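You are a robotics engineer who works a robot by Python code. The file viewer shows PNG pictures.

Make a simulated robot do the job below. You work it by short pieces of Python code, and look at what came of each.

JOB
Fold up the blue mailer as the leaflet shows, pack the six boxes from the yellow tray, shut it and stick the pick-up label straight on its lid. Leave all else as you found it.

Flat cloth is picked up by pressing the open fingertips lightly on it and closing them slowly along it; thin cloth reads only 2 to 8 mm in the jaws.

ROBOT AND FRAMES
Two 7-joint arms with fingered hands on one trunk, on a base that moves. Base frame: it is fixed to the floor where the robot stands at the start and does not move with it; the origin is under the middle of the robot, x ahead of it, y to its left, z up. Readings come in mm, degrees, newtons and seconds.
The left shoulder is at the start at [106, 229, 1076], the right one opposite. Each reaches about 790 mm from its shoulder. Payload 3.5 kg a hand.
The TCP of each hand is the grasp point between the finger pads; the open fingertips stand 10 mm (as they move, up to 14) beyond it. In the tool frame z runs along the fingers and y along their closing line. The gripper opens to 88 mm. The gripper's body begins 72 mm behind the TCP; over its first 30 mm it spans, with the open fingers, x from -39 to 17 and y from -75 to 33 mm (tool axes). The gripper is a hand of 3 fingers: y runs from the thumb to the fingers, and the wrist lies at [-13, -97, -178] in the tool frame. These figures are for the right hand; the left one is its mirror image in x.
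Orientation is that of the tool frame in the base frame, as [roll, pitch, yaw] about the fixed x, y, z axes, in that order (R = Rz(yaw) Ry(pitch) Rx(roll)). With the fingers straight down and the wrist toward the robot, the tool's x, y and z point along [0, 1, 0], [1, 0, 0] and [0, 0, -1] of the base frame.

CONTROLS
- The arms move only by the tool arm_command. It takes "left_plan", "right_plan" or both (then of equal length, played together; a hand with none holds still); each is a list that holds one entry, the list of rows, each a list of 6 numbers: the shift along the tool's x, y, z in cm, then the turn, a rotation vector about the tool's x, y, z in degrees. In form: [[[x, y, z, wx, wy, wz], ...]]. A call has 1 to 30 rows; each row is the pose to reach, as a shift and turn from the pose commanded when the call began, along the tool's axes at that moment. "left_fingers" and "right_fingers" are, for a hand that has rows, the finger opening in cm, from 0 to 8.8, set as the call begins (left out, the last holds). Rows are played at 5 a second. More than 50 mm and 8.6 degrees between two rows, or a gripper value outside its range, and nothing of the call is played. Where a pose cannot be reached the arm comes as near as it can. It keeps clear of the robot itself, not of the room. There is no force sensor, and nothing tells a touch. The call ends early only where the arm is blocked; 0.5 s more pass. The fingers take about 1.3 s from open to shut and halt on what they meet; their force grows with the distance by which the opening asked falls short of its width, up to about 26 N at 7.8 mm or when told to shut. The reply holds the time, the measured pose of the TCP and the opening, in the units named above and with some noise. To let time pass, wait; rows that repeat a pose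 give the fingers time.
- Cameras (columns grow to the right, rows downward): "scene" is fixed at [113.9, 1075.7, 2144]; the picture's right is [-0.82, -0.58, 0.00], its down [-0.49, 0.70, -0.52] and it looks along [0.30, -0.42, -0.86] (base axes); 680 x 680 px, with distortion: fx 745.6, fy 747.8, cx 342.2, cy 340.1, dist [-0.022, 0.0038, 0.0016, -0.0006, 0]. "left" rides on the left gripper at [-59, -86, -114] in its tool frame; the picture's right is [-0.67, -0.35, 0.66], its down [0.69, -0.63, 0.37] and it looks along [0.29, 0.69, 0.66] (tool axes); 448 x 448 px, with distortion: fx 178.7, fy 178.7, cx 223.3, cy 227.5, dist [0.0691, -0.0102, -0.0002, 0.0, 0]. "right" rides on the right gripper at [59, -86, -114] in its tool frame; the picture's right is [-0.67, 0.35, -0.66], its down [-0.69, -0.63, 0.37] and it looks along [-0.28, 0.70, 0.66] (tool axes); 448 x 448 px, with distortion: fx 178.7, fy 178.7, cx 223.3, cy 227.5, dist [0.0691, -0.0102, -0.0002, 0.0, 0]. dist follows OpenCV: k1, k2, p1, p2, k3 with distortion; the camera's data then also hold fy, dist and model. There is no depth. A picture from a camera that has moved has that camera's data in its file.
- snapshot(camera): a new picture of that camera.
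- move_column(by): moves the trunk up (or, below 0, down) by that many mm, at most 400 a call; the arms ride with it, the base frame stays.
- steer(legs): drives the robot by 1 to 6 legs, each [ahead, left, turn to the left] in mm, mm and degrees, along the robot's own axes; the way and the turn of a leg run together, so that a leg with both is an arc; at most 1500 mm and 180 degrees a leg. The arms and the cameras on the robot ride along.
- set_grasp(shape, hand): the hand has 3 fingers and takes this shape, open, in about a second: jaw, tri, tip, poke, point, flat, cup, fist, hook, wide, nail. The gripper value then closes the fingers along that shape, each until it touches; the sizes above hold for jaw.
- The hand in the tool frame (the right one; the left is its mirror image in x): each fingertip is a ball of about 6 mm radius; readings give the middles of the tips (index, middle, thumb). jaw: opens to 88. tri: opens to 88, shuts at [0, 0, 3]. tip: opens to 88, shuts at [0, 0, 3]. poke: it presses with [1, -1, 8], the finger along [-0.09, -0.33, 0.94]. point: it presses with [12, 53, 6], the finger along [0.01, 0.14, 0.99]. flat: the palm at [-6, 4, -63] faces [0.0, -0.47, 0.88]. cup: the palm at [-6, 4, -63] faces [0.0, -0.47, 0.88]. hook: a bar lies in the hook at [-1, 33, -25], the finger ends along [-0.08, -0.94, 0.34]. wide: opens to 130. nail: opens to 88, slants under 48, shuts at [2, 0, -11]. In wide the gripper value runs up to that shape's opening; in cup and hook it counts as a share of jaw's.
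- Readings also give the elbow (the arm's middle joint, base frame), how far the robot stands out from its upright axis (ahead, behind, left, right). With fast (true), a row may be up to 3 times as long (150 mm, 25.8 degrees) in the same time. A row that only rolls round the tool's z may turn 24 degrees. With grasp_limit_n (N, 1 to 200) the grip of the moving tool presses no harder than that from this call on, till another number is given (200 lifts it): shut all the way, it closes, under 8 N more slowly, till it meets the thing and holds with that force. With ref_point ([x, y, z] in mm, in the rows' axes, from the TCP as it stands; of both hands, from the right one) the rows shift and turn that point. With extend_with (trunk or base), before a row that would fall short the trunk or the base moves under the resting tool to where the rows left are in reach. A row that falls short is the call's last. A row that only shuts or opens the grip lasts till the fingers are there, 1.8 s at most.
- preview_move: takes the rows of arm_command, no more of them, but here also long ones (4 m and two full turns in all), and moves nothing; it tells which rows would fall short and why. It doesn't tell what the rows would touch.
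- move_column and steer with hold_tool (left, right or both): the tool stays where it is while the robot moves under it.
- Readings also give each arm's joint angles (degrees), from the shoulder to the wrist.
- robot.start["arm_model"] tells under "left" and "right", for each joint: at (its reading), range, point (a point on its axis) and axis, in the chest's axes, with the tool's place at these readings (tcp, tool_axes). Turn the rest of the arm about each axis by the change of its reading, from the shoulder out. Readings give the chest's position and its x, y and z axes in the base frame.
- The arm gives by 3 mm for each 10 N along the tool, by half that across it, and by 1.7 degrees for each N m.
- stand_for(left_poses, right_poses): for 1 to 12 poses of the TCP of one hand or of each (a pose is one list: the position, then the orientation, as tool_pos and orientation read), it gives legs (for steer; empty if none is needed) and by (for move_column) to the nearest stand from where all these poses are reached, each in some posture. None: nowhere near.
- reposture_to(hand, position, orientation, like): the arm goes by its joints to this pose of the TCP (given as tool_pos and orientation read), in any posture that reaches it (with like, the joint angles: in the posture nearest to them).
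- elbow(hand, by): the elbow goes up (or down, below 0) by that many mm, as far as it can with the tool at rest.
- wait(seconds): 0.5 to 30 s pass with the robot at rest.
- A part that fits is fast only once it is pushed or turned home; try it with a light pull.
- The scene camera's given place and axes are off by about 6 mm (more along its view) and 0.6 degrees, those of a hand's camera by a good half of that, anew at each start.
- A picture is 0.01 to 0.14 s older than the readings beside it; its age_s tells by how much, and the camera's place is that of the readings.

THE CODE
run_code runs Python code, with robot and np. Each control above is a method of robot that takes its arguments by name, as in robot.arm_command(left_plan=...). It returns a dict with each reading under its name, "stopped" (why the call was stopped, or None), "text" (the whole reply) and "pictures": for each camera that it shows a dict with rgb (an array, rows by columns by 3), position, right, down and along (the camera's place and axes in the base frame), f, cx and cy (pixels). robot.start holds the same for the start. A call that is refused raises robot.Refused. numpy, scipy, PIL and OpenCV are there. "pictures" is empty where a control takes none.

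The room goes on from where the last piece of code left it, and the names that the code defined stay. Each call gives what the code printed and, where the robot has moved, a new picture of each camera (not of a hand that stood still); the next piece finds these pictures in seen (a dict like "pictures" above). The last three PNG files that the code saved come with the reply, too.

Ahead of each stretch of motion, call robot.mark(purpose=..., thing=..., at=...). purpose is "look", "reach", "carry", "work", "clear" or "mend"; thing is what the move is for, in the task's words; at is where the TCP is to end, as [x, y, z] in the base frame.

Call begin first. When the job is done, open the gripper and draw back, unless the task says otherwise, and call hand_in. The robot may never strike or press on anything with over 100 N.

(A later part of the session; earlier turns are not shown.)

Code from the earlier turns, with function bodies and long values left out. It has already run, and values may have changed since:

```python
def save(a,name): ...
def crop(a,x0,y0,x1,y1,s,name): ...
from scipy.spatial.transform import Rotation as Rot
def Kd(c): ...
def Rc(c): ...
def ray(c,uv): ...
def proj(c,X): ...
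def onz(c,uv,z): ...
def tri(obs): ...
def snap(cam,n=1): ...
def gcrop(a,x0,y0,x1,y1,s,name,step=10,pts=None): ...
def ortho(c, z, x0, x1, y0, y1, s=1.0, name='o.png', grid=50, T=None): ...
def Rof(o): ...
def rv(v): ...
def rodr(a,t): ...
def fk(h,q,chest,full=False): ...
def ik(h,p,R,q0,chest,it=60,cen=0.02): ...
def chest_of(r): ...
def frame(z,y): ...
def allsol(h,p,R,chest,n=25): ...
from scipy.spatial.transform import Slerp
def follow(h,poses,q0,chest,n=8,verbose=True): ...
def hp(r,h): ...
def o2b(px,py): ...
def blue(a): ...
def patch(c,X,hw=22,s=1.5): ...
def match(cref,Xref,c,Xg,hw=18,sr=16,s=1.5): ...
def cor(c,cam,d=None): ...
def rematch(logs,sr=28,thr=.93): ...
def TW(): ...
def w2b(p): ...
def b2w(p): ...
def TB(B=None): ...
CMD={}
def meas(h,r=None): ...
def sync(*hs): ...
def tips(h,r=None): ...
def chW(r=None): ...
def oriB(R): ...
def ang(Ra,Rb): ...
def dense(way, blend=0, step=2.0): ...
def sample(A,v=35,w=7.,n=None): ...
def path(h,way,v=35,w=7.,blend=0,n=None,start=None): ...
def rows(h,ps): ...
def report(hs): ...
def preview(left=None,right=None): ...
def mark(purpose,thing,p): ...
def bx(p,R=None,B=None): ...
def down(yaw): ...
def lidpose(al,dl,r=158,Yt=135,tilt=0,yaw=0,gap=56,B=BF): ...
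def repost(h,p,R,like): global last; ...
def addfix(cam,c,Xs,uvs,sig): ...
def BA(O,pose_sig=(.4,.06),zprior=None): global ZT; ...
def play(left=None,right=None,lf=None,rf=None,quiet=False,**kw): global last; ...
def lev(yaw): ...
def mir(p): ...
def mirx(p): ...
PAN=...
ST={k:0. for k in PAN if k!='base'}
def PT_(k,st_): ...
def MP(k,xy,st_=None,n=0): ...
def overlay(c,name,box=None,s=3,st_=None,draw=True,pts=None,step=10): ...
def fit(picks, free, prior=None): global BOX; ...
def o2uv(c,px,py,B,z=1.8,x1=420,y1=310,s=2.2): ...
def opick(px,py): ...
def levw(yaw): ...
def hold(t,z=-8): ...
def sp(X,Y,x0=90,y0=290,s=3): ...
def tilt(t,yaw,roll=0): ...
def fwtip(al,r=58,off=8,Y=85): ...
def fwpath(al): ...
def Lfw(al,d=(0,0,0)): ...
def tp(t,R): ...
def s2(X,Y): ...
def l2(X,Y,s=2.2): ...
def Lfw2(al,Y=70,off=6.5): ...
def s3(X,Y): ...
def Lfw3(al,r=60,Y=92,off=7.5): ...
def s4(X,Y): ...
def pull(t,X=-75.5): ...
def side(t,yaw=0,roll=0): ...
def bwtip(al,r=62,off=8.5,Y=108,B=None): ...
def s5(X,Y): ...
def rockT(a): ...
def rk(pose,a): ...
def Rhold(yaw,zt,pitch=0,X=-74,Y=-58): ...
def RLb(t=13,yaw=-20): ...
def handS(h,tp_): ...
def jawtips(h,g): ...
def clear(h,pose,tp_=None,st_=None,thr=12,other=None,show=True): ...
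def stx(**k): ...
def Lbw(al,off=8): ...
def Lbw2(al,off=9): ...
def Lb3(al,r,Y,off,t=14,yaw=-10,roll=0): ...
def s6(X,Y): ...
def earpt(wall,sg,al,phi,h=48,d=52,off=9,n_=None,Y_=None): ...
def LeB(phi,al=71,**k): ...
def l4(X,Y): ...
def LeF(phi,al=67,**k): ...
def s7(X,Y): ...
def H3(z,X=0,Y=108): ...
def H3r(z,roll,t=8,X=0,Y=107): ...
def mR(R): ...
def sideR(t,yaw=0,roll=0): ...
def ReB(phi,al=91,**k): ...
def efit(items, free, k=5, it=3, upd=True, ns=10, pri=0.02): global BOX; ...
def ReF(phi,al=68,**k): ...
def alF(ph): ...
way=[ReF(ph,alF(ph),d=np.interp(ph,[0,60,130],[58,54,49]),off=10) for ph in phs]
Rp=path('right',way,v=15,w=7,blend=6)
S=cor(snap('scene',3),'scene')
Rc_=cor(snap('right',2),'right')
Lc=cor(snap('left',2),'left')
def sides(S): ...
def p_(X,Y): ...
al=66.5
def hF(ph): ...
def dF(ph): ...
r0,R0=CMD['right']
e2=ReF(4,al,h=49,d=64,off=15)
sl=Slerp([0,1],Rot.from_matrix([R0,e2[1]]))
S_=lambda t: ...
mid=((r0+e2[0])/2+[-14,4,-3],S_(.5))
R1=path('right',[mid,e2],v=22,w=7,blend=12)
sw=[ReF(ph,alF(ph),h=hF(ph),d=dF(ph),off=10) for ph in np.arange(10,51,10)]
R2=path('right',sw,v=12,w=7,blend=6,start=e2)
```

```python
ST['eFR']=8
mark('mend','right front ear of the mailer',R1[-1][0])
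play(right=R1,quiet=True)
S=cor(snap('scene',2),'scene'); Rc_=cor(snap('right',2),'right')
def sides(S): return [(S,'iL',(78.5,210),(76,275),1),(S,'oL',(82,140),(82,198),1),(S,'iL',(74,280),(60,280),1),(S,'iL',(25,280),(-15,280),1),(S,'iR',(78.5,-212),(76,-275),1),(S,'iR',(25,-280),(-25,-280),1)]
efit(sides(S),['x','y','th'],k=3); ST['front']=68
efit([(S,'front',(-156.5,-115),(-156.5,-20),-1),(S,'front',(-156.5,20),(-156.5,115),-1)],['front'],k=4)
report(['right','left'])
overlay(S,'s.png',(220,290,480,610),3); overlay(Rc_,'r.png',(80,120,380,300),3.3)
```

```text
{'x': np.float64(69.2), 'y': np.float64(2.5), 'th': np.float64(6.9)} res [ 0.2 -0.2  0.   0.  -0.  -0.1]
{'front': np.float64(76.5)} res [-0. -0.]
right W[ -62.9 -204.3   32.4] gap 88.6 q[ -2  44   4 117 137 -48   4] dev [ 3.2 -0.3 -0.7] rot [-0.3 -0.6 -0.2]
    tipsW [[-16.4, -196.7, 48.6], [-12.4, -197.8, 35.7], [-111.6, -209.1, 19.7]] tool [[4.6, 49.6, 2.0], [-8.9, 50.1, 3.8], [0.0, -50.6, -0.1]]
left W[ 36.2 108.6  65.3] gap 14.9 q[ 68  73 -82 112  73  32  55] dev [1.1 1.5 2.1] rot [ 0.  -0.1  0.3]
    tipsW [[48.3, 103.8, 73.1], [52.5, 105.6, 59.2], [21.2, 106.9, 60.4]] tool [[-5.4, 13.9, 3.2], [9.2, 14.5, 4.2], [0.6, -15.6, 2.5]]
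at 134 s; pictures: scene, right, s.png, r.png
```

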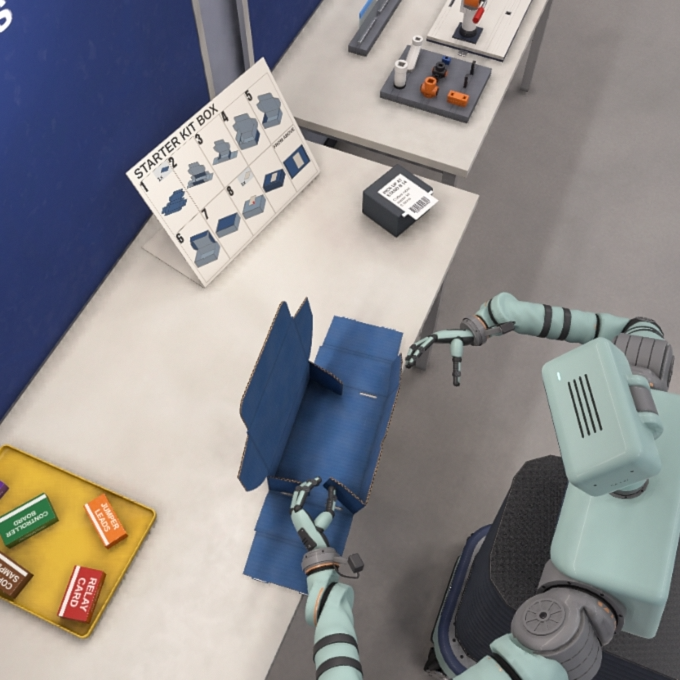

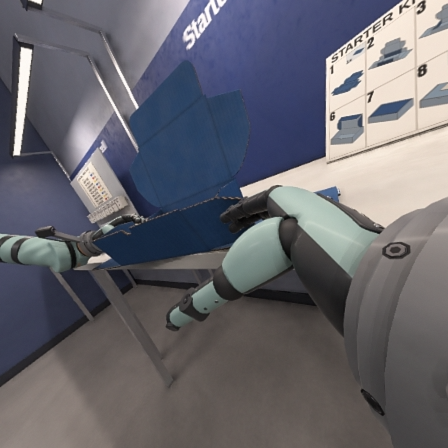

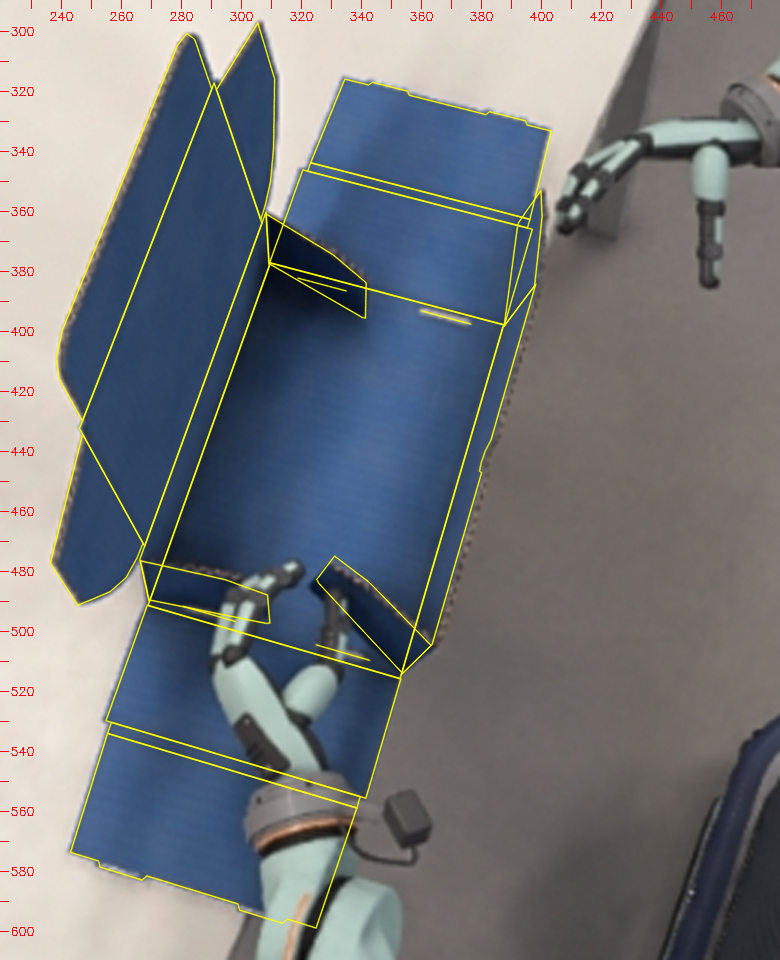

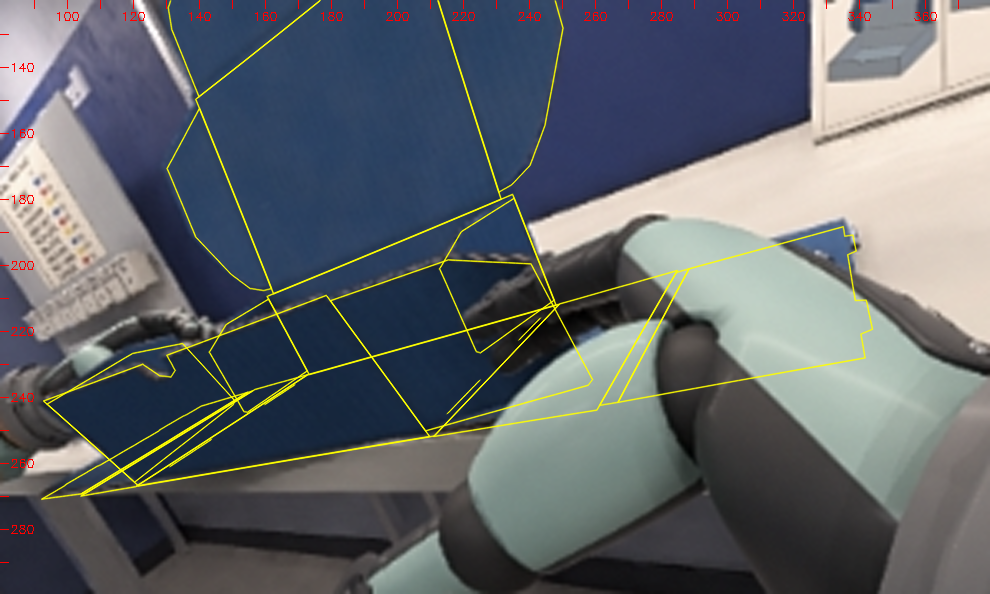

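```python
MF=np.array([9.7,37.5,-14.]); TF=np.array([0,-36,-14.])
def Ll(alB,roll,d=42,dz=0,t=6,Ye=120,B=None):
    a=np.radians(alB); er=np.array([np.cos(a),0,np.sin(a)]); n=np.array([-np.sin(a),0,np.cos(a)])
    c=np.array([81.5,Ye,1.5])+(72.5-3.5*d/51.5+7)*er+d*n+[0,0,dz]; R=side(t,0,roll)
    return bx(c-R@MF,R,B)
l0,RL0=CMD['left']; hov=Ll(71,-6,dz=9); print(l0,hov[0])
sl=Slerp([0,1],Rot.from_matrix([RL0,hov[1]])); S_=lambda t:sl(t).as_matrix()
Lp=path('left',[(l0+[0,4,22],S_(.2)),(l0+[10,6,44],S_(.6)),hov],v=18,w=6,blend=10)
for i,p in enumerate(Lp): print(i,p[0].round(),end=''); clear('left',p,np.interp(i,[0,3],[16,48]),stx(back=71,eFL=95,front=70))
for a in(71,80,90):
    p=Ll(a,-6); print(a,p[0].round(),end=''); clear('left',p,48,stx(back=a,eFL=93,eBL=93,front=68))
preview(left=Lp)
Lc=cor(snap('left',2),'left'); overlay(Lc,'l.png',(130,160,330,360),4.5)
```

```text
[ 35.05 107.07  63.2 ] [ 86.81 110.05 108.67]
0 [ 35. 109.  71.]    thb-eFL -7, thbT-eFL -0, mid-eBL 8
1 [ 36. 111.  85.]    thb-eFL -6, thbT-eFL -3, mid-eBL 9
2 [ 41. 112.  99.]    thb-eFL 9, thbT-eFL 9, mid-eBL 10
3 [ 52. 113. 107.]    
4 [ 68. 111. 108.]    mid-eBL 9
5 [ 81. 110. 108.]    mid-eBL 8
6 [ 87. 110. 109.]    mid-eBL 9
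71 [ 87. 110. 100.]    mid-eBL 1, midT-eBL 10
80 [ 74. 108.  96.]    mid-eBL 1, midT-eBL 11
90 [ 60. 107.  90.]    mid-eBL 0, thb-eFL 6, midT-eBL 11
every row is in reach
at 134 s; pictures: scene, l.png
```

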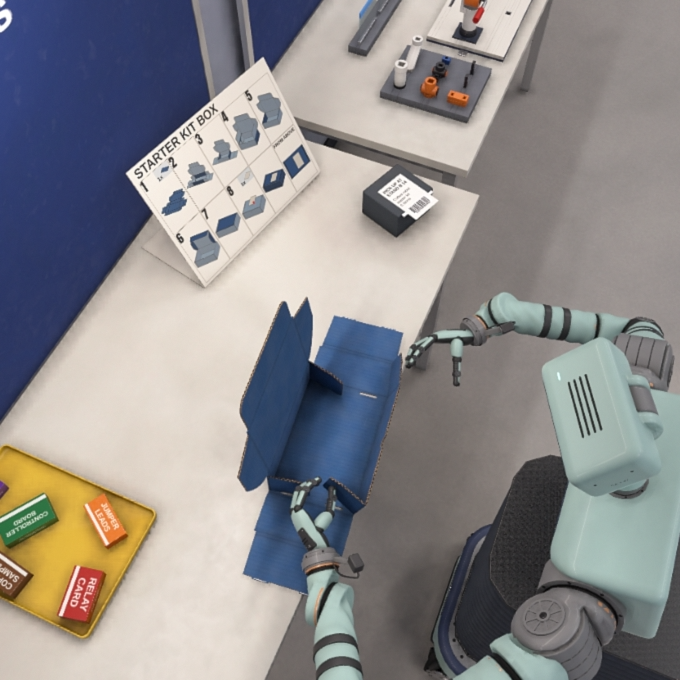

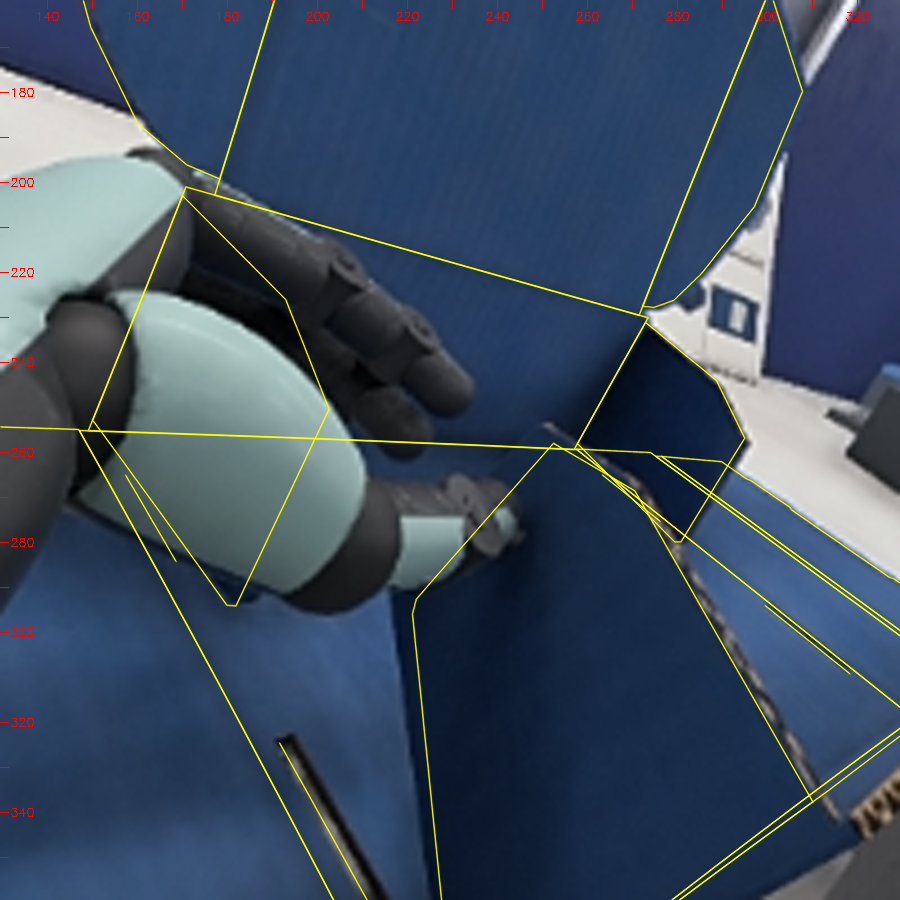

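```python
mark('mend','left ears of the mailer',hov[0])
L1=path('left',[(l0+[-1,6,20],S_(.2)),(l0+[4,7,38],S_(.5))],v=16,w=6,blend=8)
play(left=L1,quiet=True)
play(left=path('left',[(l0+[18,6,47],S_(.75)),hov],v=18,w=6,blend=8),lf=48); report(['right'])
S=cor(snap('scene',3),'scene'); Lc=cor(snap('left',2),'left')
ST.update(back=72,front=70,eFL=95,eBL=93,eBR=95)
efit(sides(S),['x','y','th'],k=4)
efit([(S,'front',(-156.5,-115),(-156.5,-20),-1),(S,'front',(-156.5,20),(-156.5,115),-1)],['front'],k=4)
overlay(S,'s.png',(190,290,480,610),3); overlay(Lc,'l.png',None,2.2)
```

```text
t 137.5 rows 5
left W[ 86.7 111.4 110.4] gap 46.7 q[ 78  75 -83 114 115  22  49] dev [-0.1  1.4  1.7] rot [-0.2  0.1 -0. ]
    tipsW [[116.6, 111.6, 111.9], [115.5, 113.0, 98.7], [56.0, 104.8, 113.4]] tool [[-5.0, 29.3, 3.3], [8.3, 29.8, 3.1], [0.0, -31.4, 2.6]]
right W[ -62.9 -204.    32.2] gap 88.6 q[ -2  44   4 117 137 -48   4] dev [ 3.1 -0.  -0.9] rot [-0.3 -0.5 -0.2]
    tipsW [[-16.4, -196.4, 48.3], [-12.4, -197.5, 35.4], [-111.7, -208.7, 19.6]] tool [[4.6, 49.6, 2.0], [-8.9, 50.1, 3.8], [0.0, -50.6, -0.1]]
{'x': np.float64(69.4), 'y': np.float64(2.5), 'th': np.float64(6.9)} res [ 0.2 -0.5  0.   0.  -0.  -0. ]
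{'front': np.float64(75.3)} res [-0. -0.]
at 137 s; pictures: scene, left, s.png, l.png
```

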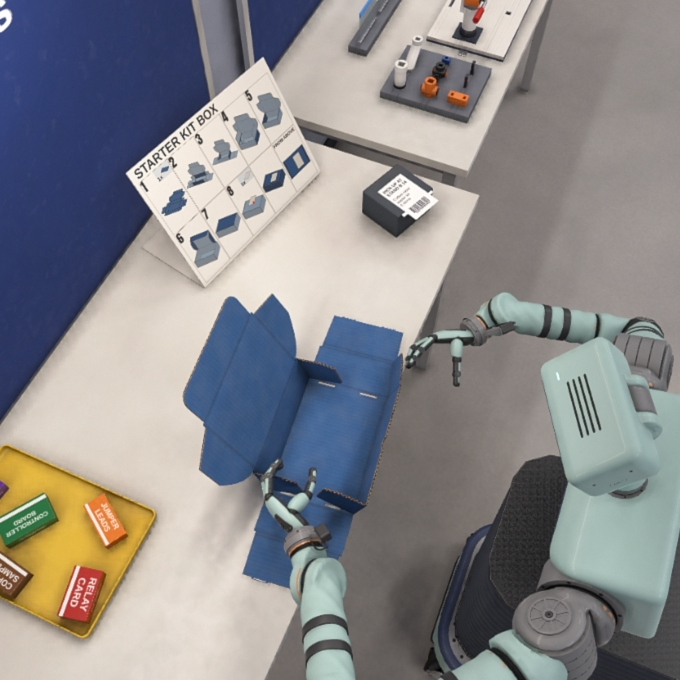

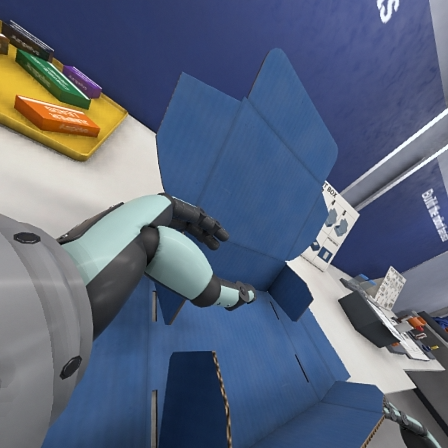

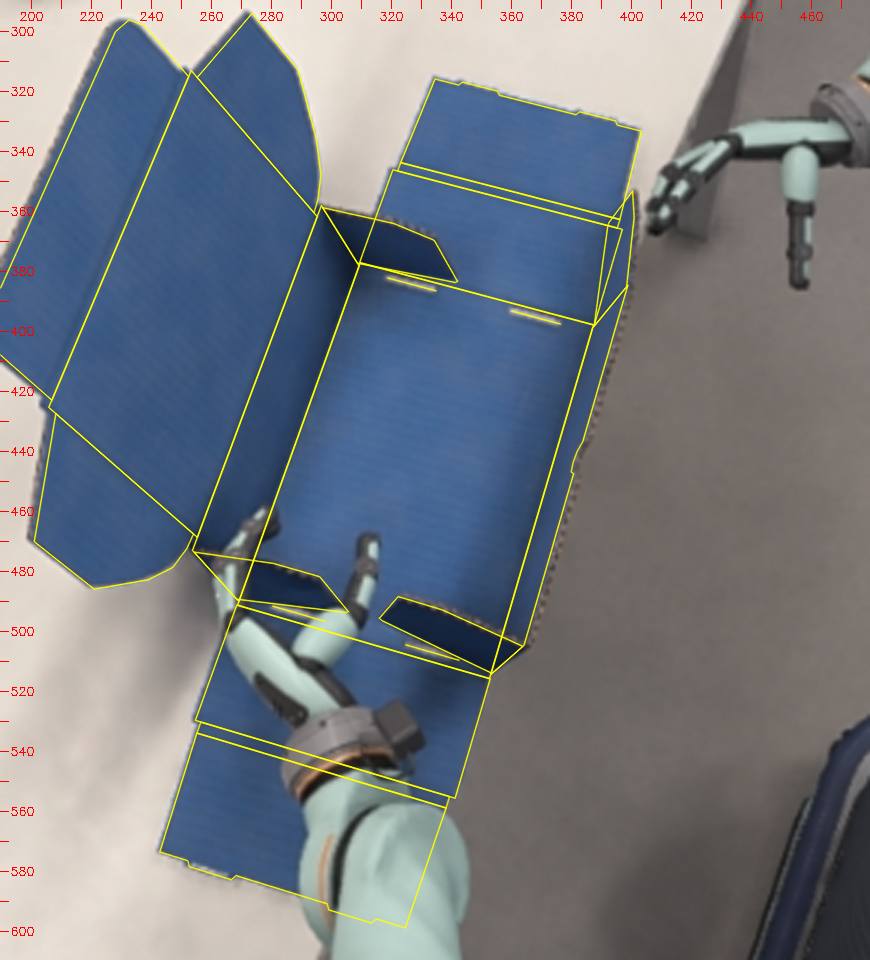

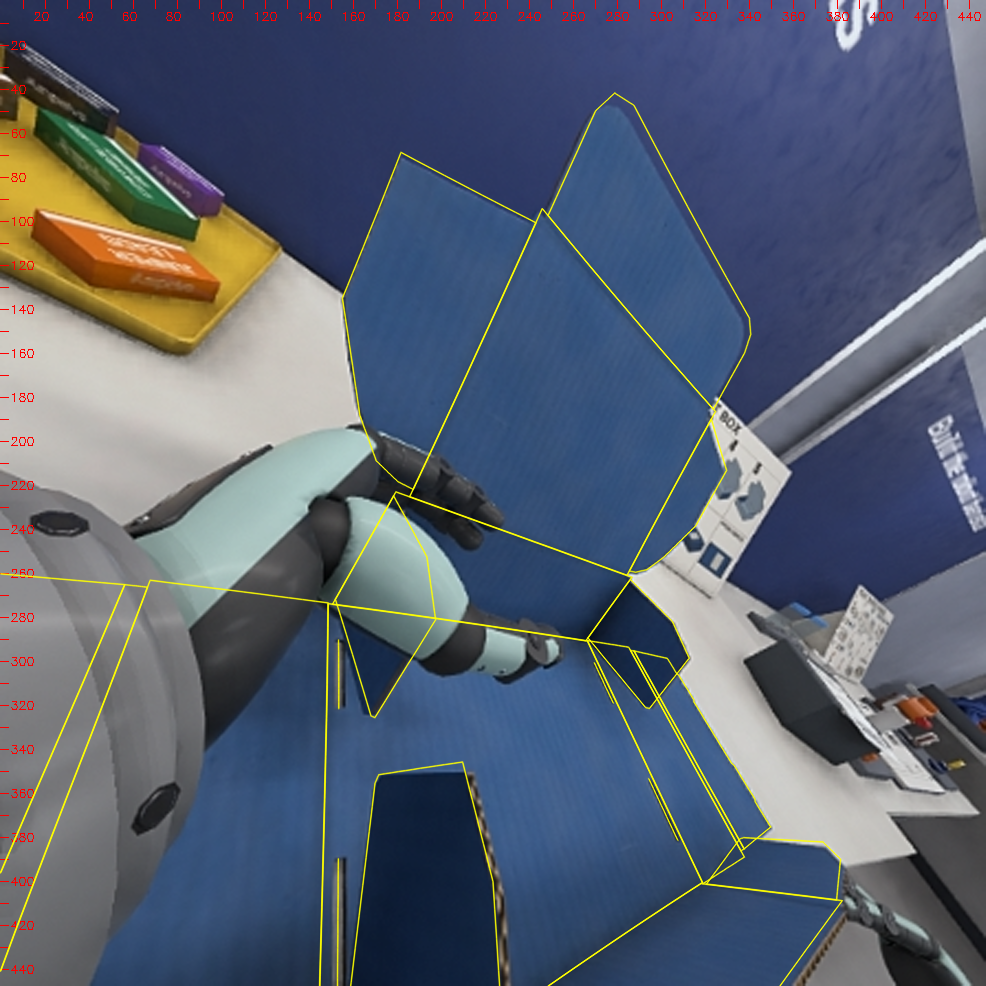

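```python
ST['front']=74
way=[Ll(72,-5,dz=-1.5),Ll(78,-4.5,dz=-2.5),Ll(84,-4,dz=-3),Ll(90.5,-4,dz=-3.5),Ll(91,-4,dz=-6.5)]
Lp=path('left',way,v=8,w=3,blend=4); print(len(Lp))
mark('work','left back ear of the mailer',Lp[-1][0])
play(left=Lp)
S=cor(snap('scene',3),'scene'); Lc=cor(snap('left',2),'left')
ST.update(back=90.5)
efit(sides(S),['x','y','th'],k=4)
overlay(S,'s.png',(190,290,480,610),3); overlay(Lc,'l.png',None,2.2)
```

```text
7
t 139.4 rows 7
left W[ 58.3 106.3  85.4] gap 47.4 q[ 74  75 -84 118 111  29  42] dev [-0.  -0.5  3.7] rot [-0.  -0.6  0.4]
    tipsW [[88.0, 106.5, 88.2], [87.1, 107.0, 75.9], [27.5, 99.5, 86.9]] tool [[-5.0, 29.3, 3.3], [7.4, 29.2, 3.9], [0.0, -31.4, 2.6]]
{'x': np.float64(69.4), 'y': np.float64(2.5), 'th': np.float64(6.9)} res [ 0.2 -0.3 -0.  -0.  -0.  -0. ]
at 139 s; pictures: scene, left, s.png, l.png
```

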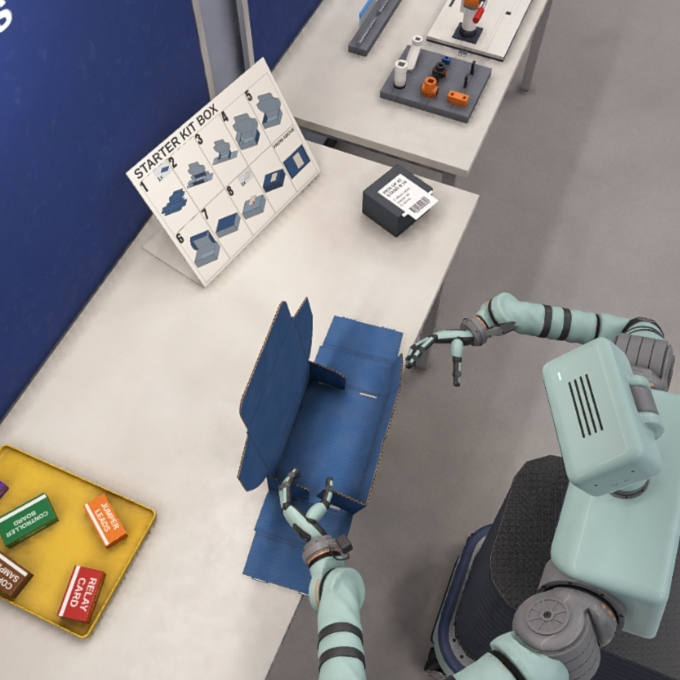

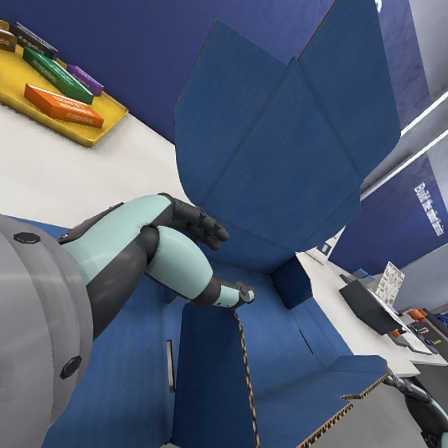

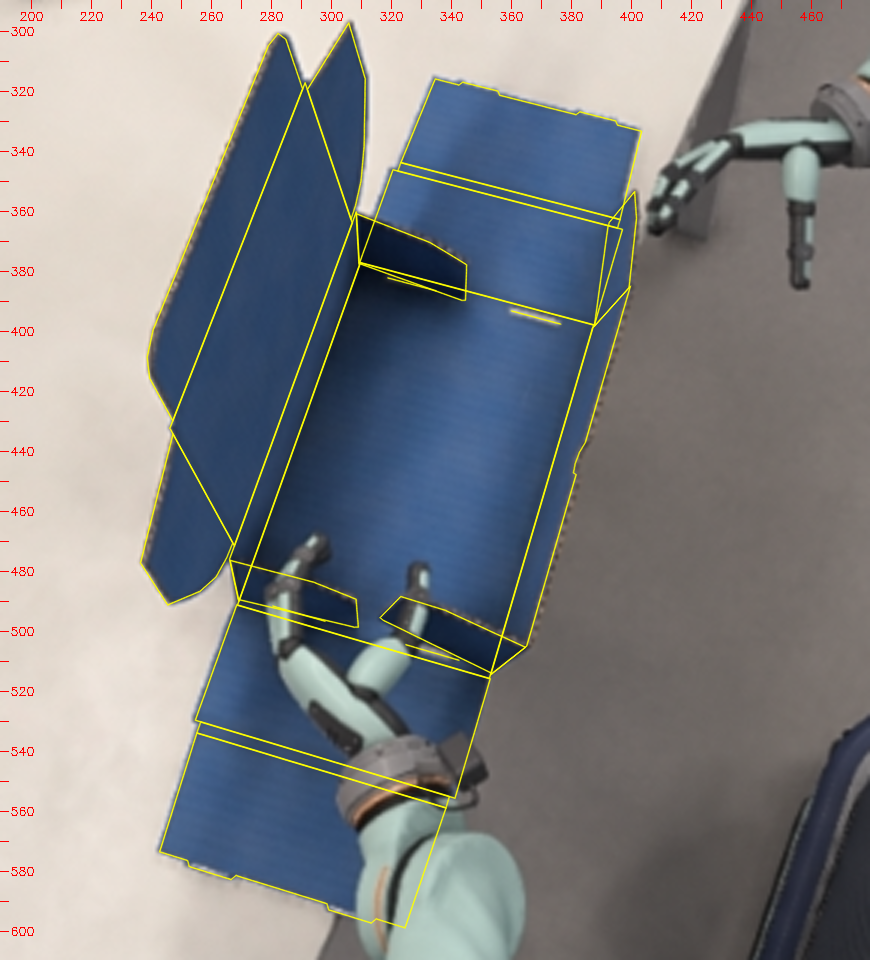

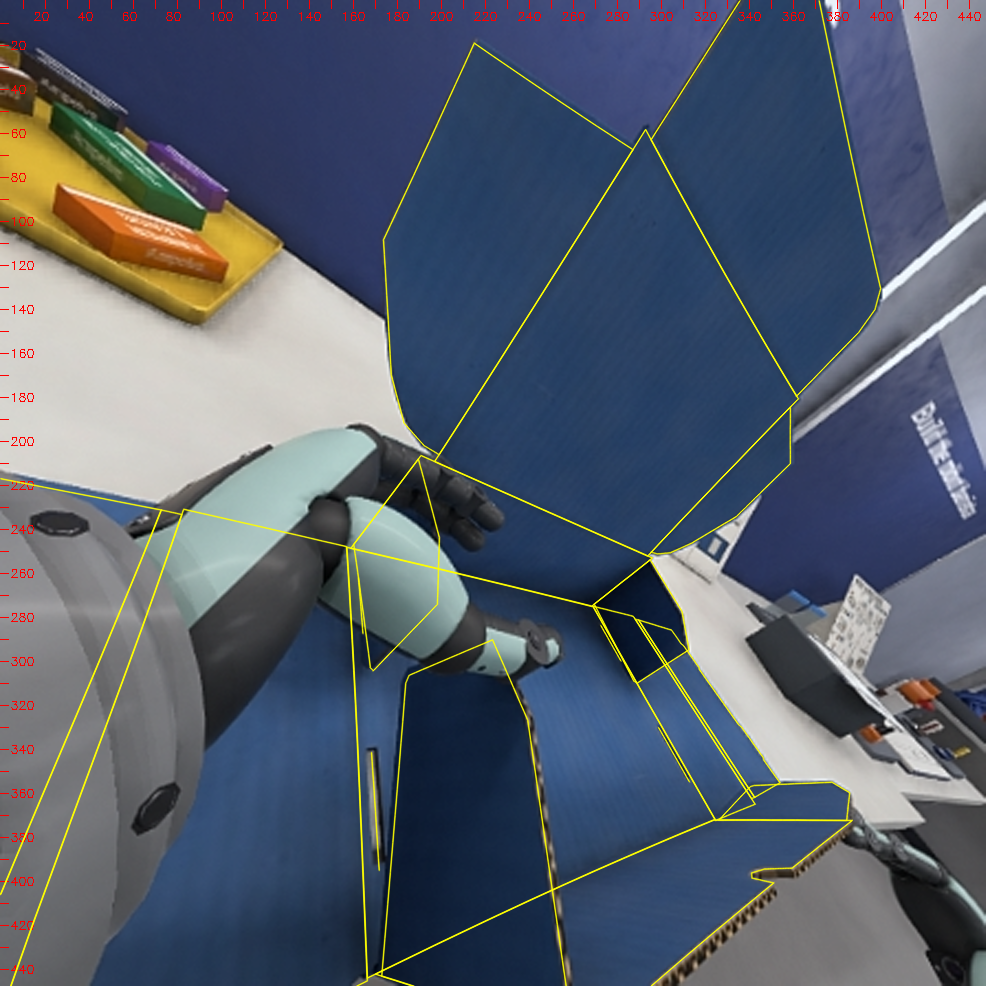

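```python
al=74
def alF(ph): return al+np.interp(ph,[0,40,90,130],[0,2,1,-3])
sw=[ReF(ph,alF(ph),h=hF(ph),d=dF(ph),off=10) for ph in np.arange(10,51,10)]
R2=path('right',sw,v=13,w=7,blend=6); p,R=CMD['left']
Lp=[(p+[0,0,-2],R),(p+[0,0,-3.2],R)]
mark('work','right front ear of the mailer',R2[-1][0])
play(left=Lp,right=R2)
S=cor(snap('scene',3),'scene'); Rc_=cor(snap('right',2),'right')
ST.update(eFR=48)
efit(sides(S),['x','y','th'],k=4)
overlay(S,'s.png',(190,290,480,610),3); overlay(Rc_,'r.png',None,2.2)
```

```text
t 141.8 rows 6
left W[ 57.5 107.2  84.8] gap 47.7 q[ 73  75 -84 117 110  29  42] dev [-0.8  0.5  6.3] rot [ 0.2 -1.5  0.3]
    tipsW [[87.3, 107.3, 88.1], [87.1, 109.7, 73.2], [27.4, 100.5, 85.0]] tool [[-5.0, 29.3, 3.3], [10.1, 30.1, 2.5], [0.8, -30.7, 2.8]]
right W[ -13.1 -180.9   46. ] gap 84.6 q[ 12  44  -1 110 136 -48   5] dev [ 1.4 -0.5 -1.5] rot [-0.2 -0.3 -0.3]
    tipsW [[25.8, -170.2, 61.3], [35.4, -172.5, 51.5], [-60.9, -188.1, 31.0]] tool [[3.9, 42.8, 4.1], [-8.7, 48.7, 3.4], [0.0, -50.6, -0.1]]
{'x': np.float64(70.1), 'y': np.float64(2.4), 'th': np.float64(7.1)} res [ 0.3 -0.2  0.   0.  -0.  -0.1]
at 142 s; pictures: scene, right, s.png, r.png
```

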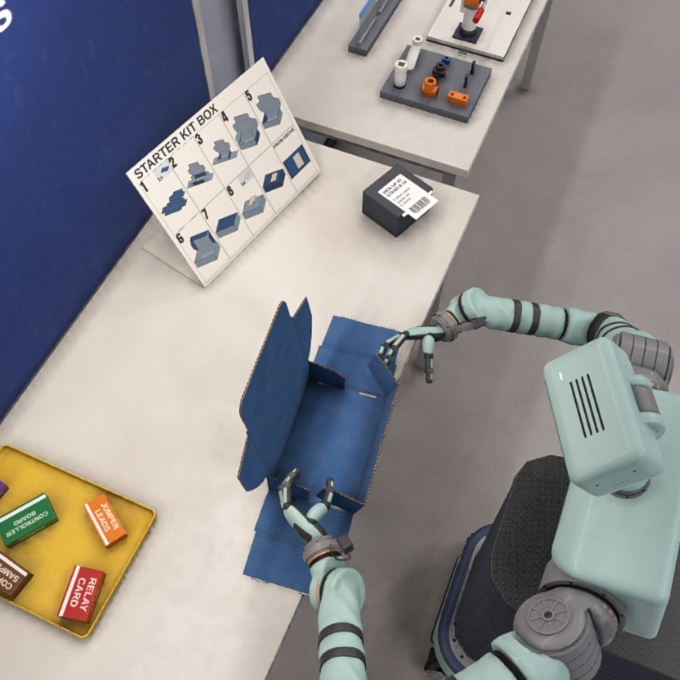

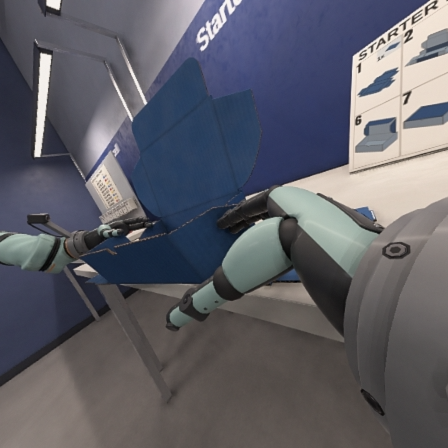

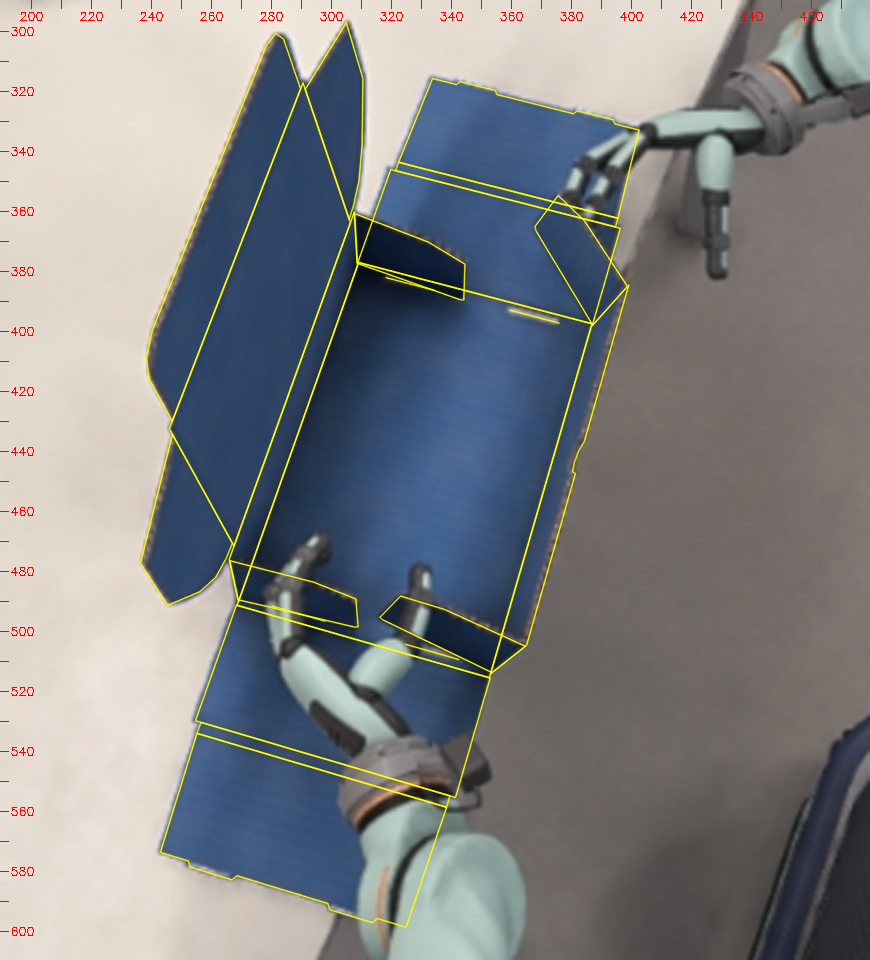

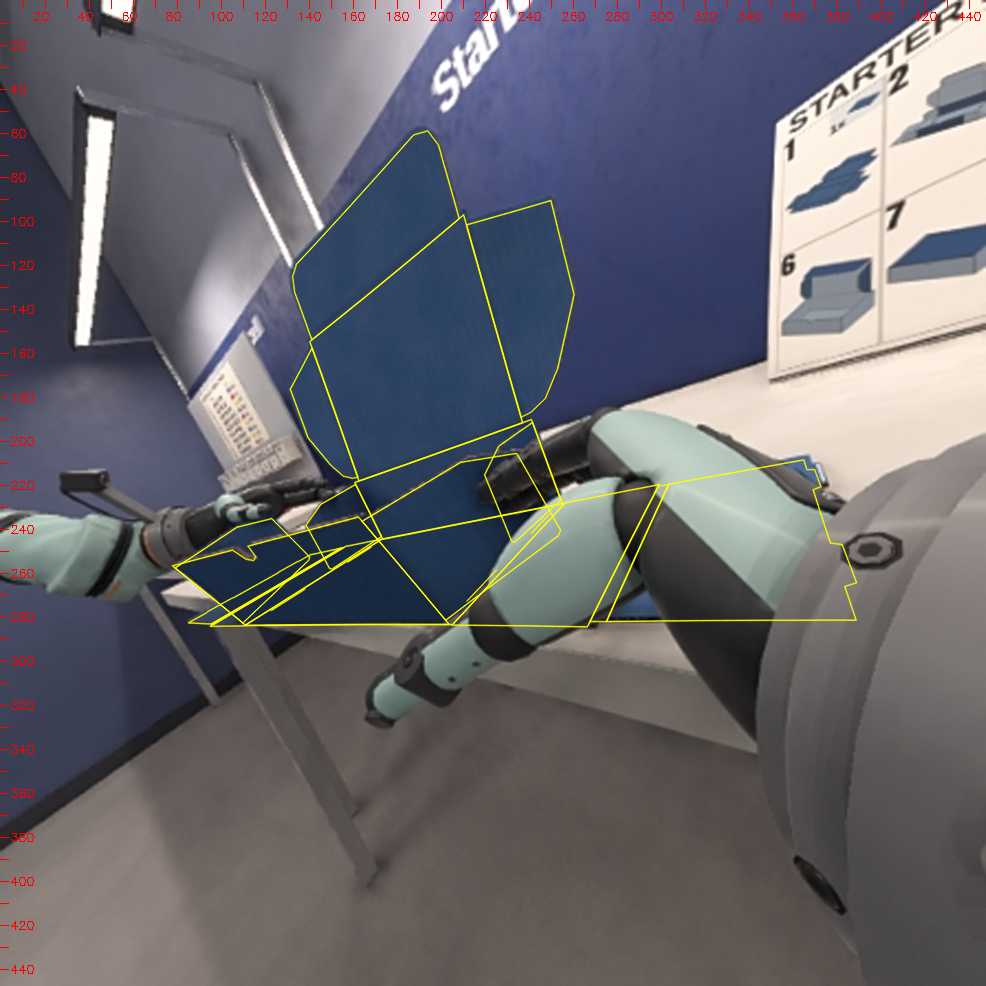

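```python
sw=[ReF(ph,alF(ph),h=hF(ph),d=dF(ph),off=8) for ph in np.arange(60,131,10)]
R2=path('right',sw,v=14,w=7,blend=6)
Rq=bx([0,0,0],sideR(12,0,14))[1]; pin=(earpt('front',-1,74,0,h=54,n_=-4,Y_=86),Rq); print(R2[-1][0],pin[0])
R3=path('right',[pin],v=6,w=3,start=R2[-1])
for g in(60,30,8): clear('right',(pin[0]+pin[1]@[0,10,0],pin[1]),g,stx(front=78,eFR=180-np.degrees(np.arctan2(g/2,40))),thr=9)
mark('work','right front ear of the mailer',pin[0])
play(right=R2)
play(right=R3,rf=2,grasp_limit_n=22)
last=robot.wait(seconds=2.2); report(['right','left'])
S=cor(snap('scene',3),'scene'); Rc_=cor(snap('right',2),'right')
ST.update(eFR=175,front=80)
efit(sides(S),['x','y','th'],k=4)
efit([(S,'front',(-156.5,-60),(-156.5,-20),-1),(S,'front',(-156.5,20),(-156.5,115),-1)],['front'],k=5)
overlay(S,'s.png',(190,290,480,610),3); overlay(Rc_,'r.png',None,2.2)
```

```text
[ -23.33 -113.06   52.5 ] [-18.68 -95.33  52.31]
    idxT-eFR -3, midT-eFR -0, idx-eFR 1, mid-eFR 3
    idxT-eFR -0, midT-eFR 1, idx-eFR 3, mid-eFR 5
    thbT-front 1, idxT-eFR 1, midT-eFR 1, thb-front 3, idx-eFR 4, thbT-eFR 4, mid-eFR 5, idxT-front 5, midT-front 5, thb-eFR 6, idx-front 8, mid-front 8
t 143.7 rows 7
right W[ -20.8 -113.    52.1] gap 89.1 q[ 16  40 -10 114 126 -42   7] dev [ 2.6  0.1 -0.4] rot [ 0.  -0.2 -0.3]
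    tipsW [[24.1, -100.7, 72.8], [29.3, -103.0, 59.5], [-68.0, -121.8, 34.7]] tool [[4.5, 50.7, 2.1], [-9.9, 50.6, 2.3], [0.1, -51.1, 0.8]]
t 145.2 rows 5
right W[-17.1 -94.9  51.2] gap 61.0 q[ 19  45 -16 116 119 -33  15] dev [ 1.6  0.5 -1.2] rot [-0.2 -0.4 -0. ]
    tipsW [[31.5, -84.4, 68.4], [28.8, -84.5, 51.8], [-44.8, -96.4, 43.6]] tool [[5.0, 52.4, 0.7], [-10.1, 45.8, 4.4], [0.1, -28.5, 3.4]]
right W[-17.2 -94.5  51.1] gap 51.9 q[ 19  45 -16 116 119 -33  15] dev [ 1.5  0.8 -1.3] rot [-0.1 -0.5  0.1]
    tipsW [[24.5, -82.4, 66.6], [26.2, -85.5, 53.1], [-27.5, -95.4, 48.7]] tool [[5.4, 45.6, 3.5], [-8.4, 43.4, 3.1], [0.4, -10.6, 0.9]]
left W[ 56.6 106.3  83.1] gap 44.1 q[ 73  75 -84 117 110  29  42] dev [-1.7 -0.4  4.6] rot [ 0.1 -0.6  0.4]
    tipsW [[85.1, 106.5, 86.2], [85.4, 107.5, 74.1], [29.7, 100.4, 86.6]] tool [[-5.2, 28.0, 3.1], [6.9, 29.1, 3.4], [-2.1, -27.6, 2.0]]
{'x': np.float64(68.7), 'y': np.float64(2.5), 'th': np.float64(6.7)} res [ 0.2 -0.5 -0.1 -0.   0.   0.1]
{'front': np.float64(75.9)} res [ 0.3 -0.2]
at 149 s; pictures: scene, right, s.png, r.png
```

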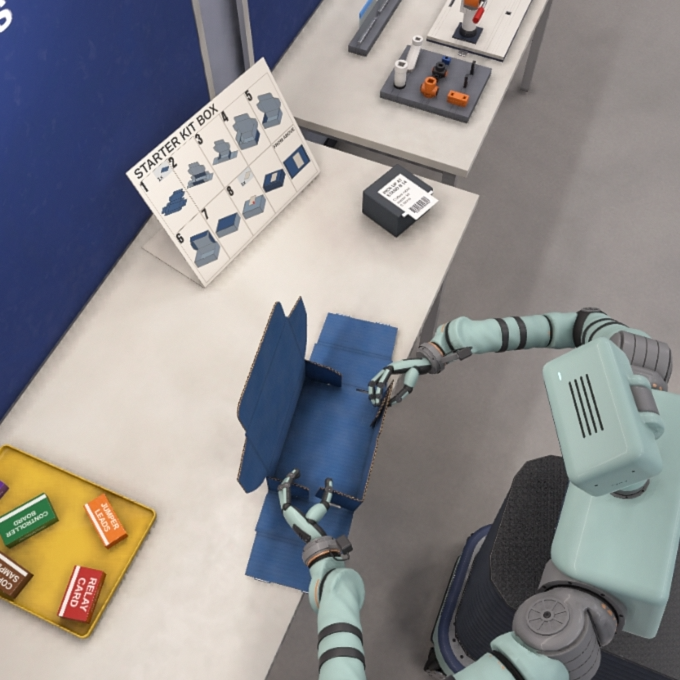

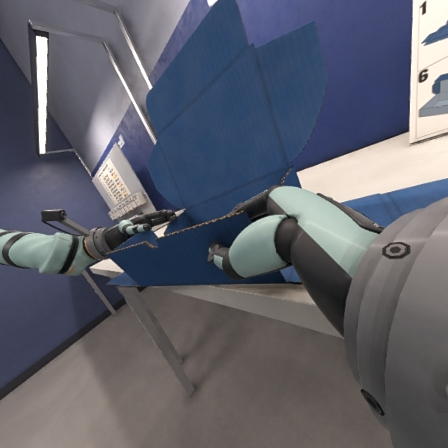

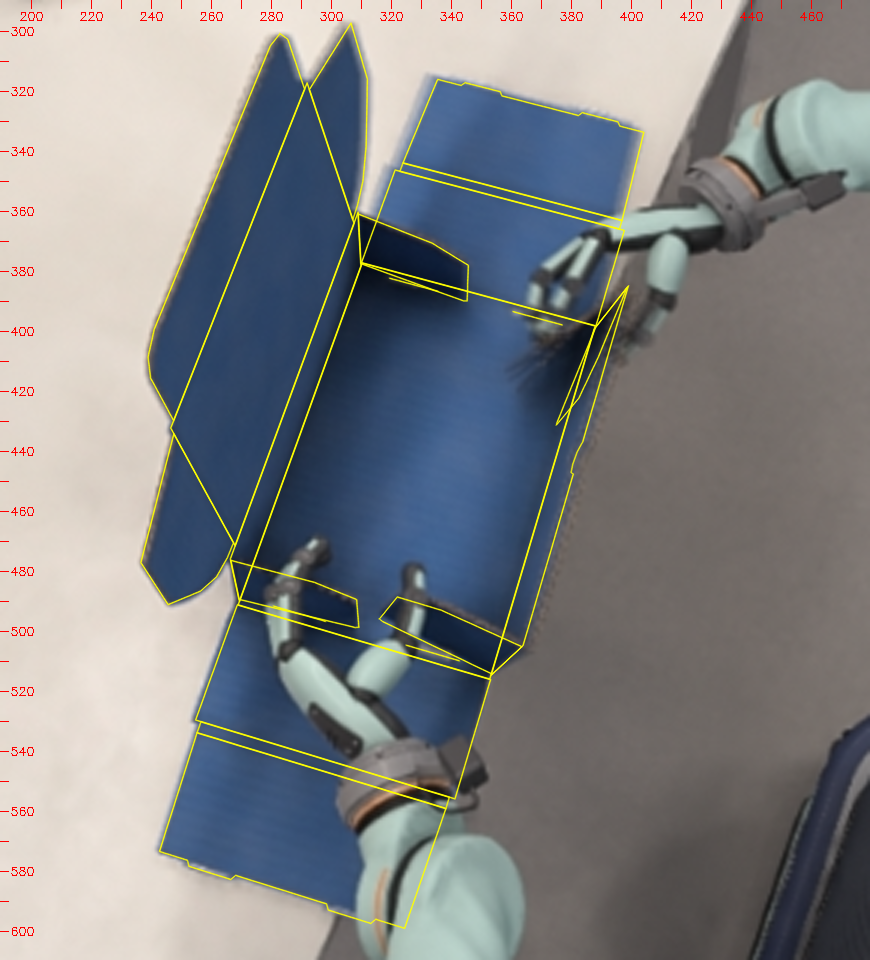

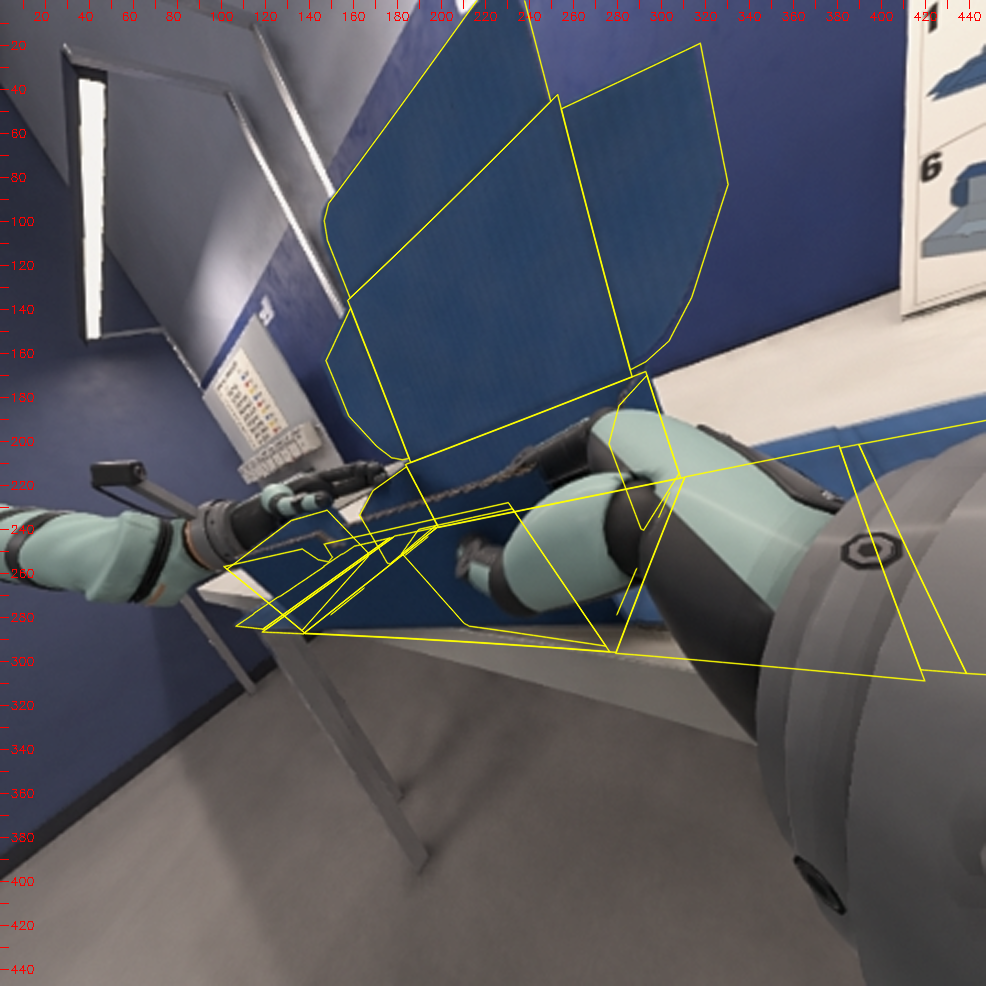

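```python
r=robot.snapshot(camera='scene'); print(r['text'][:1500]); print(r.keys())
S=cor(snap('scene',3),'scene'); Rc_=cor(snap('right',2),'right'); Lc=cor(snap('left',2),'left')
ST.update(x=74,th=9,front=86)
efit(sides(S),['x','y','th'],k=5)
efit([(S,'front',(-156.5,-60),(-156.5,-20),-1),(S,'front',(-156.5,20),(-156.5,115),-1)],['front'],k=5)
overlay(S,'s.png',(190,290,480,610),3); overlay(Rc_,'r.png',None,2.2); overlay(Lc,'l.png',None,2.2)
```

```text
taken
dict_keys(['stopped', 'text', 'taken', 'pictures'])
{'x': np.float64(74.9), 'y': np.float64(0.7), 'th': np.float64(8.9)} res [ 0.2 -0.3  0.  -0.2 -0.   1.3]
{'front': np.float64(81.0)} res [-0.3  0.1]
at 149 s; pictures: s.png, r.png, l.png
```

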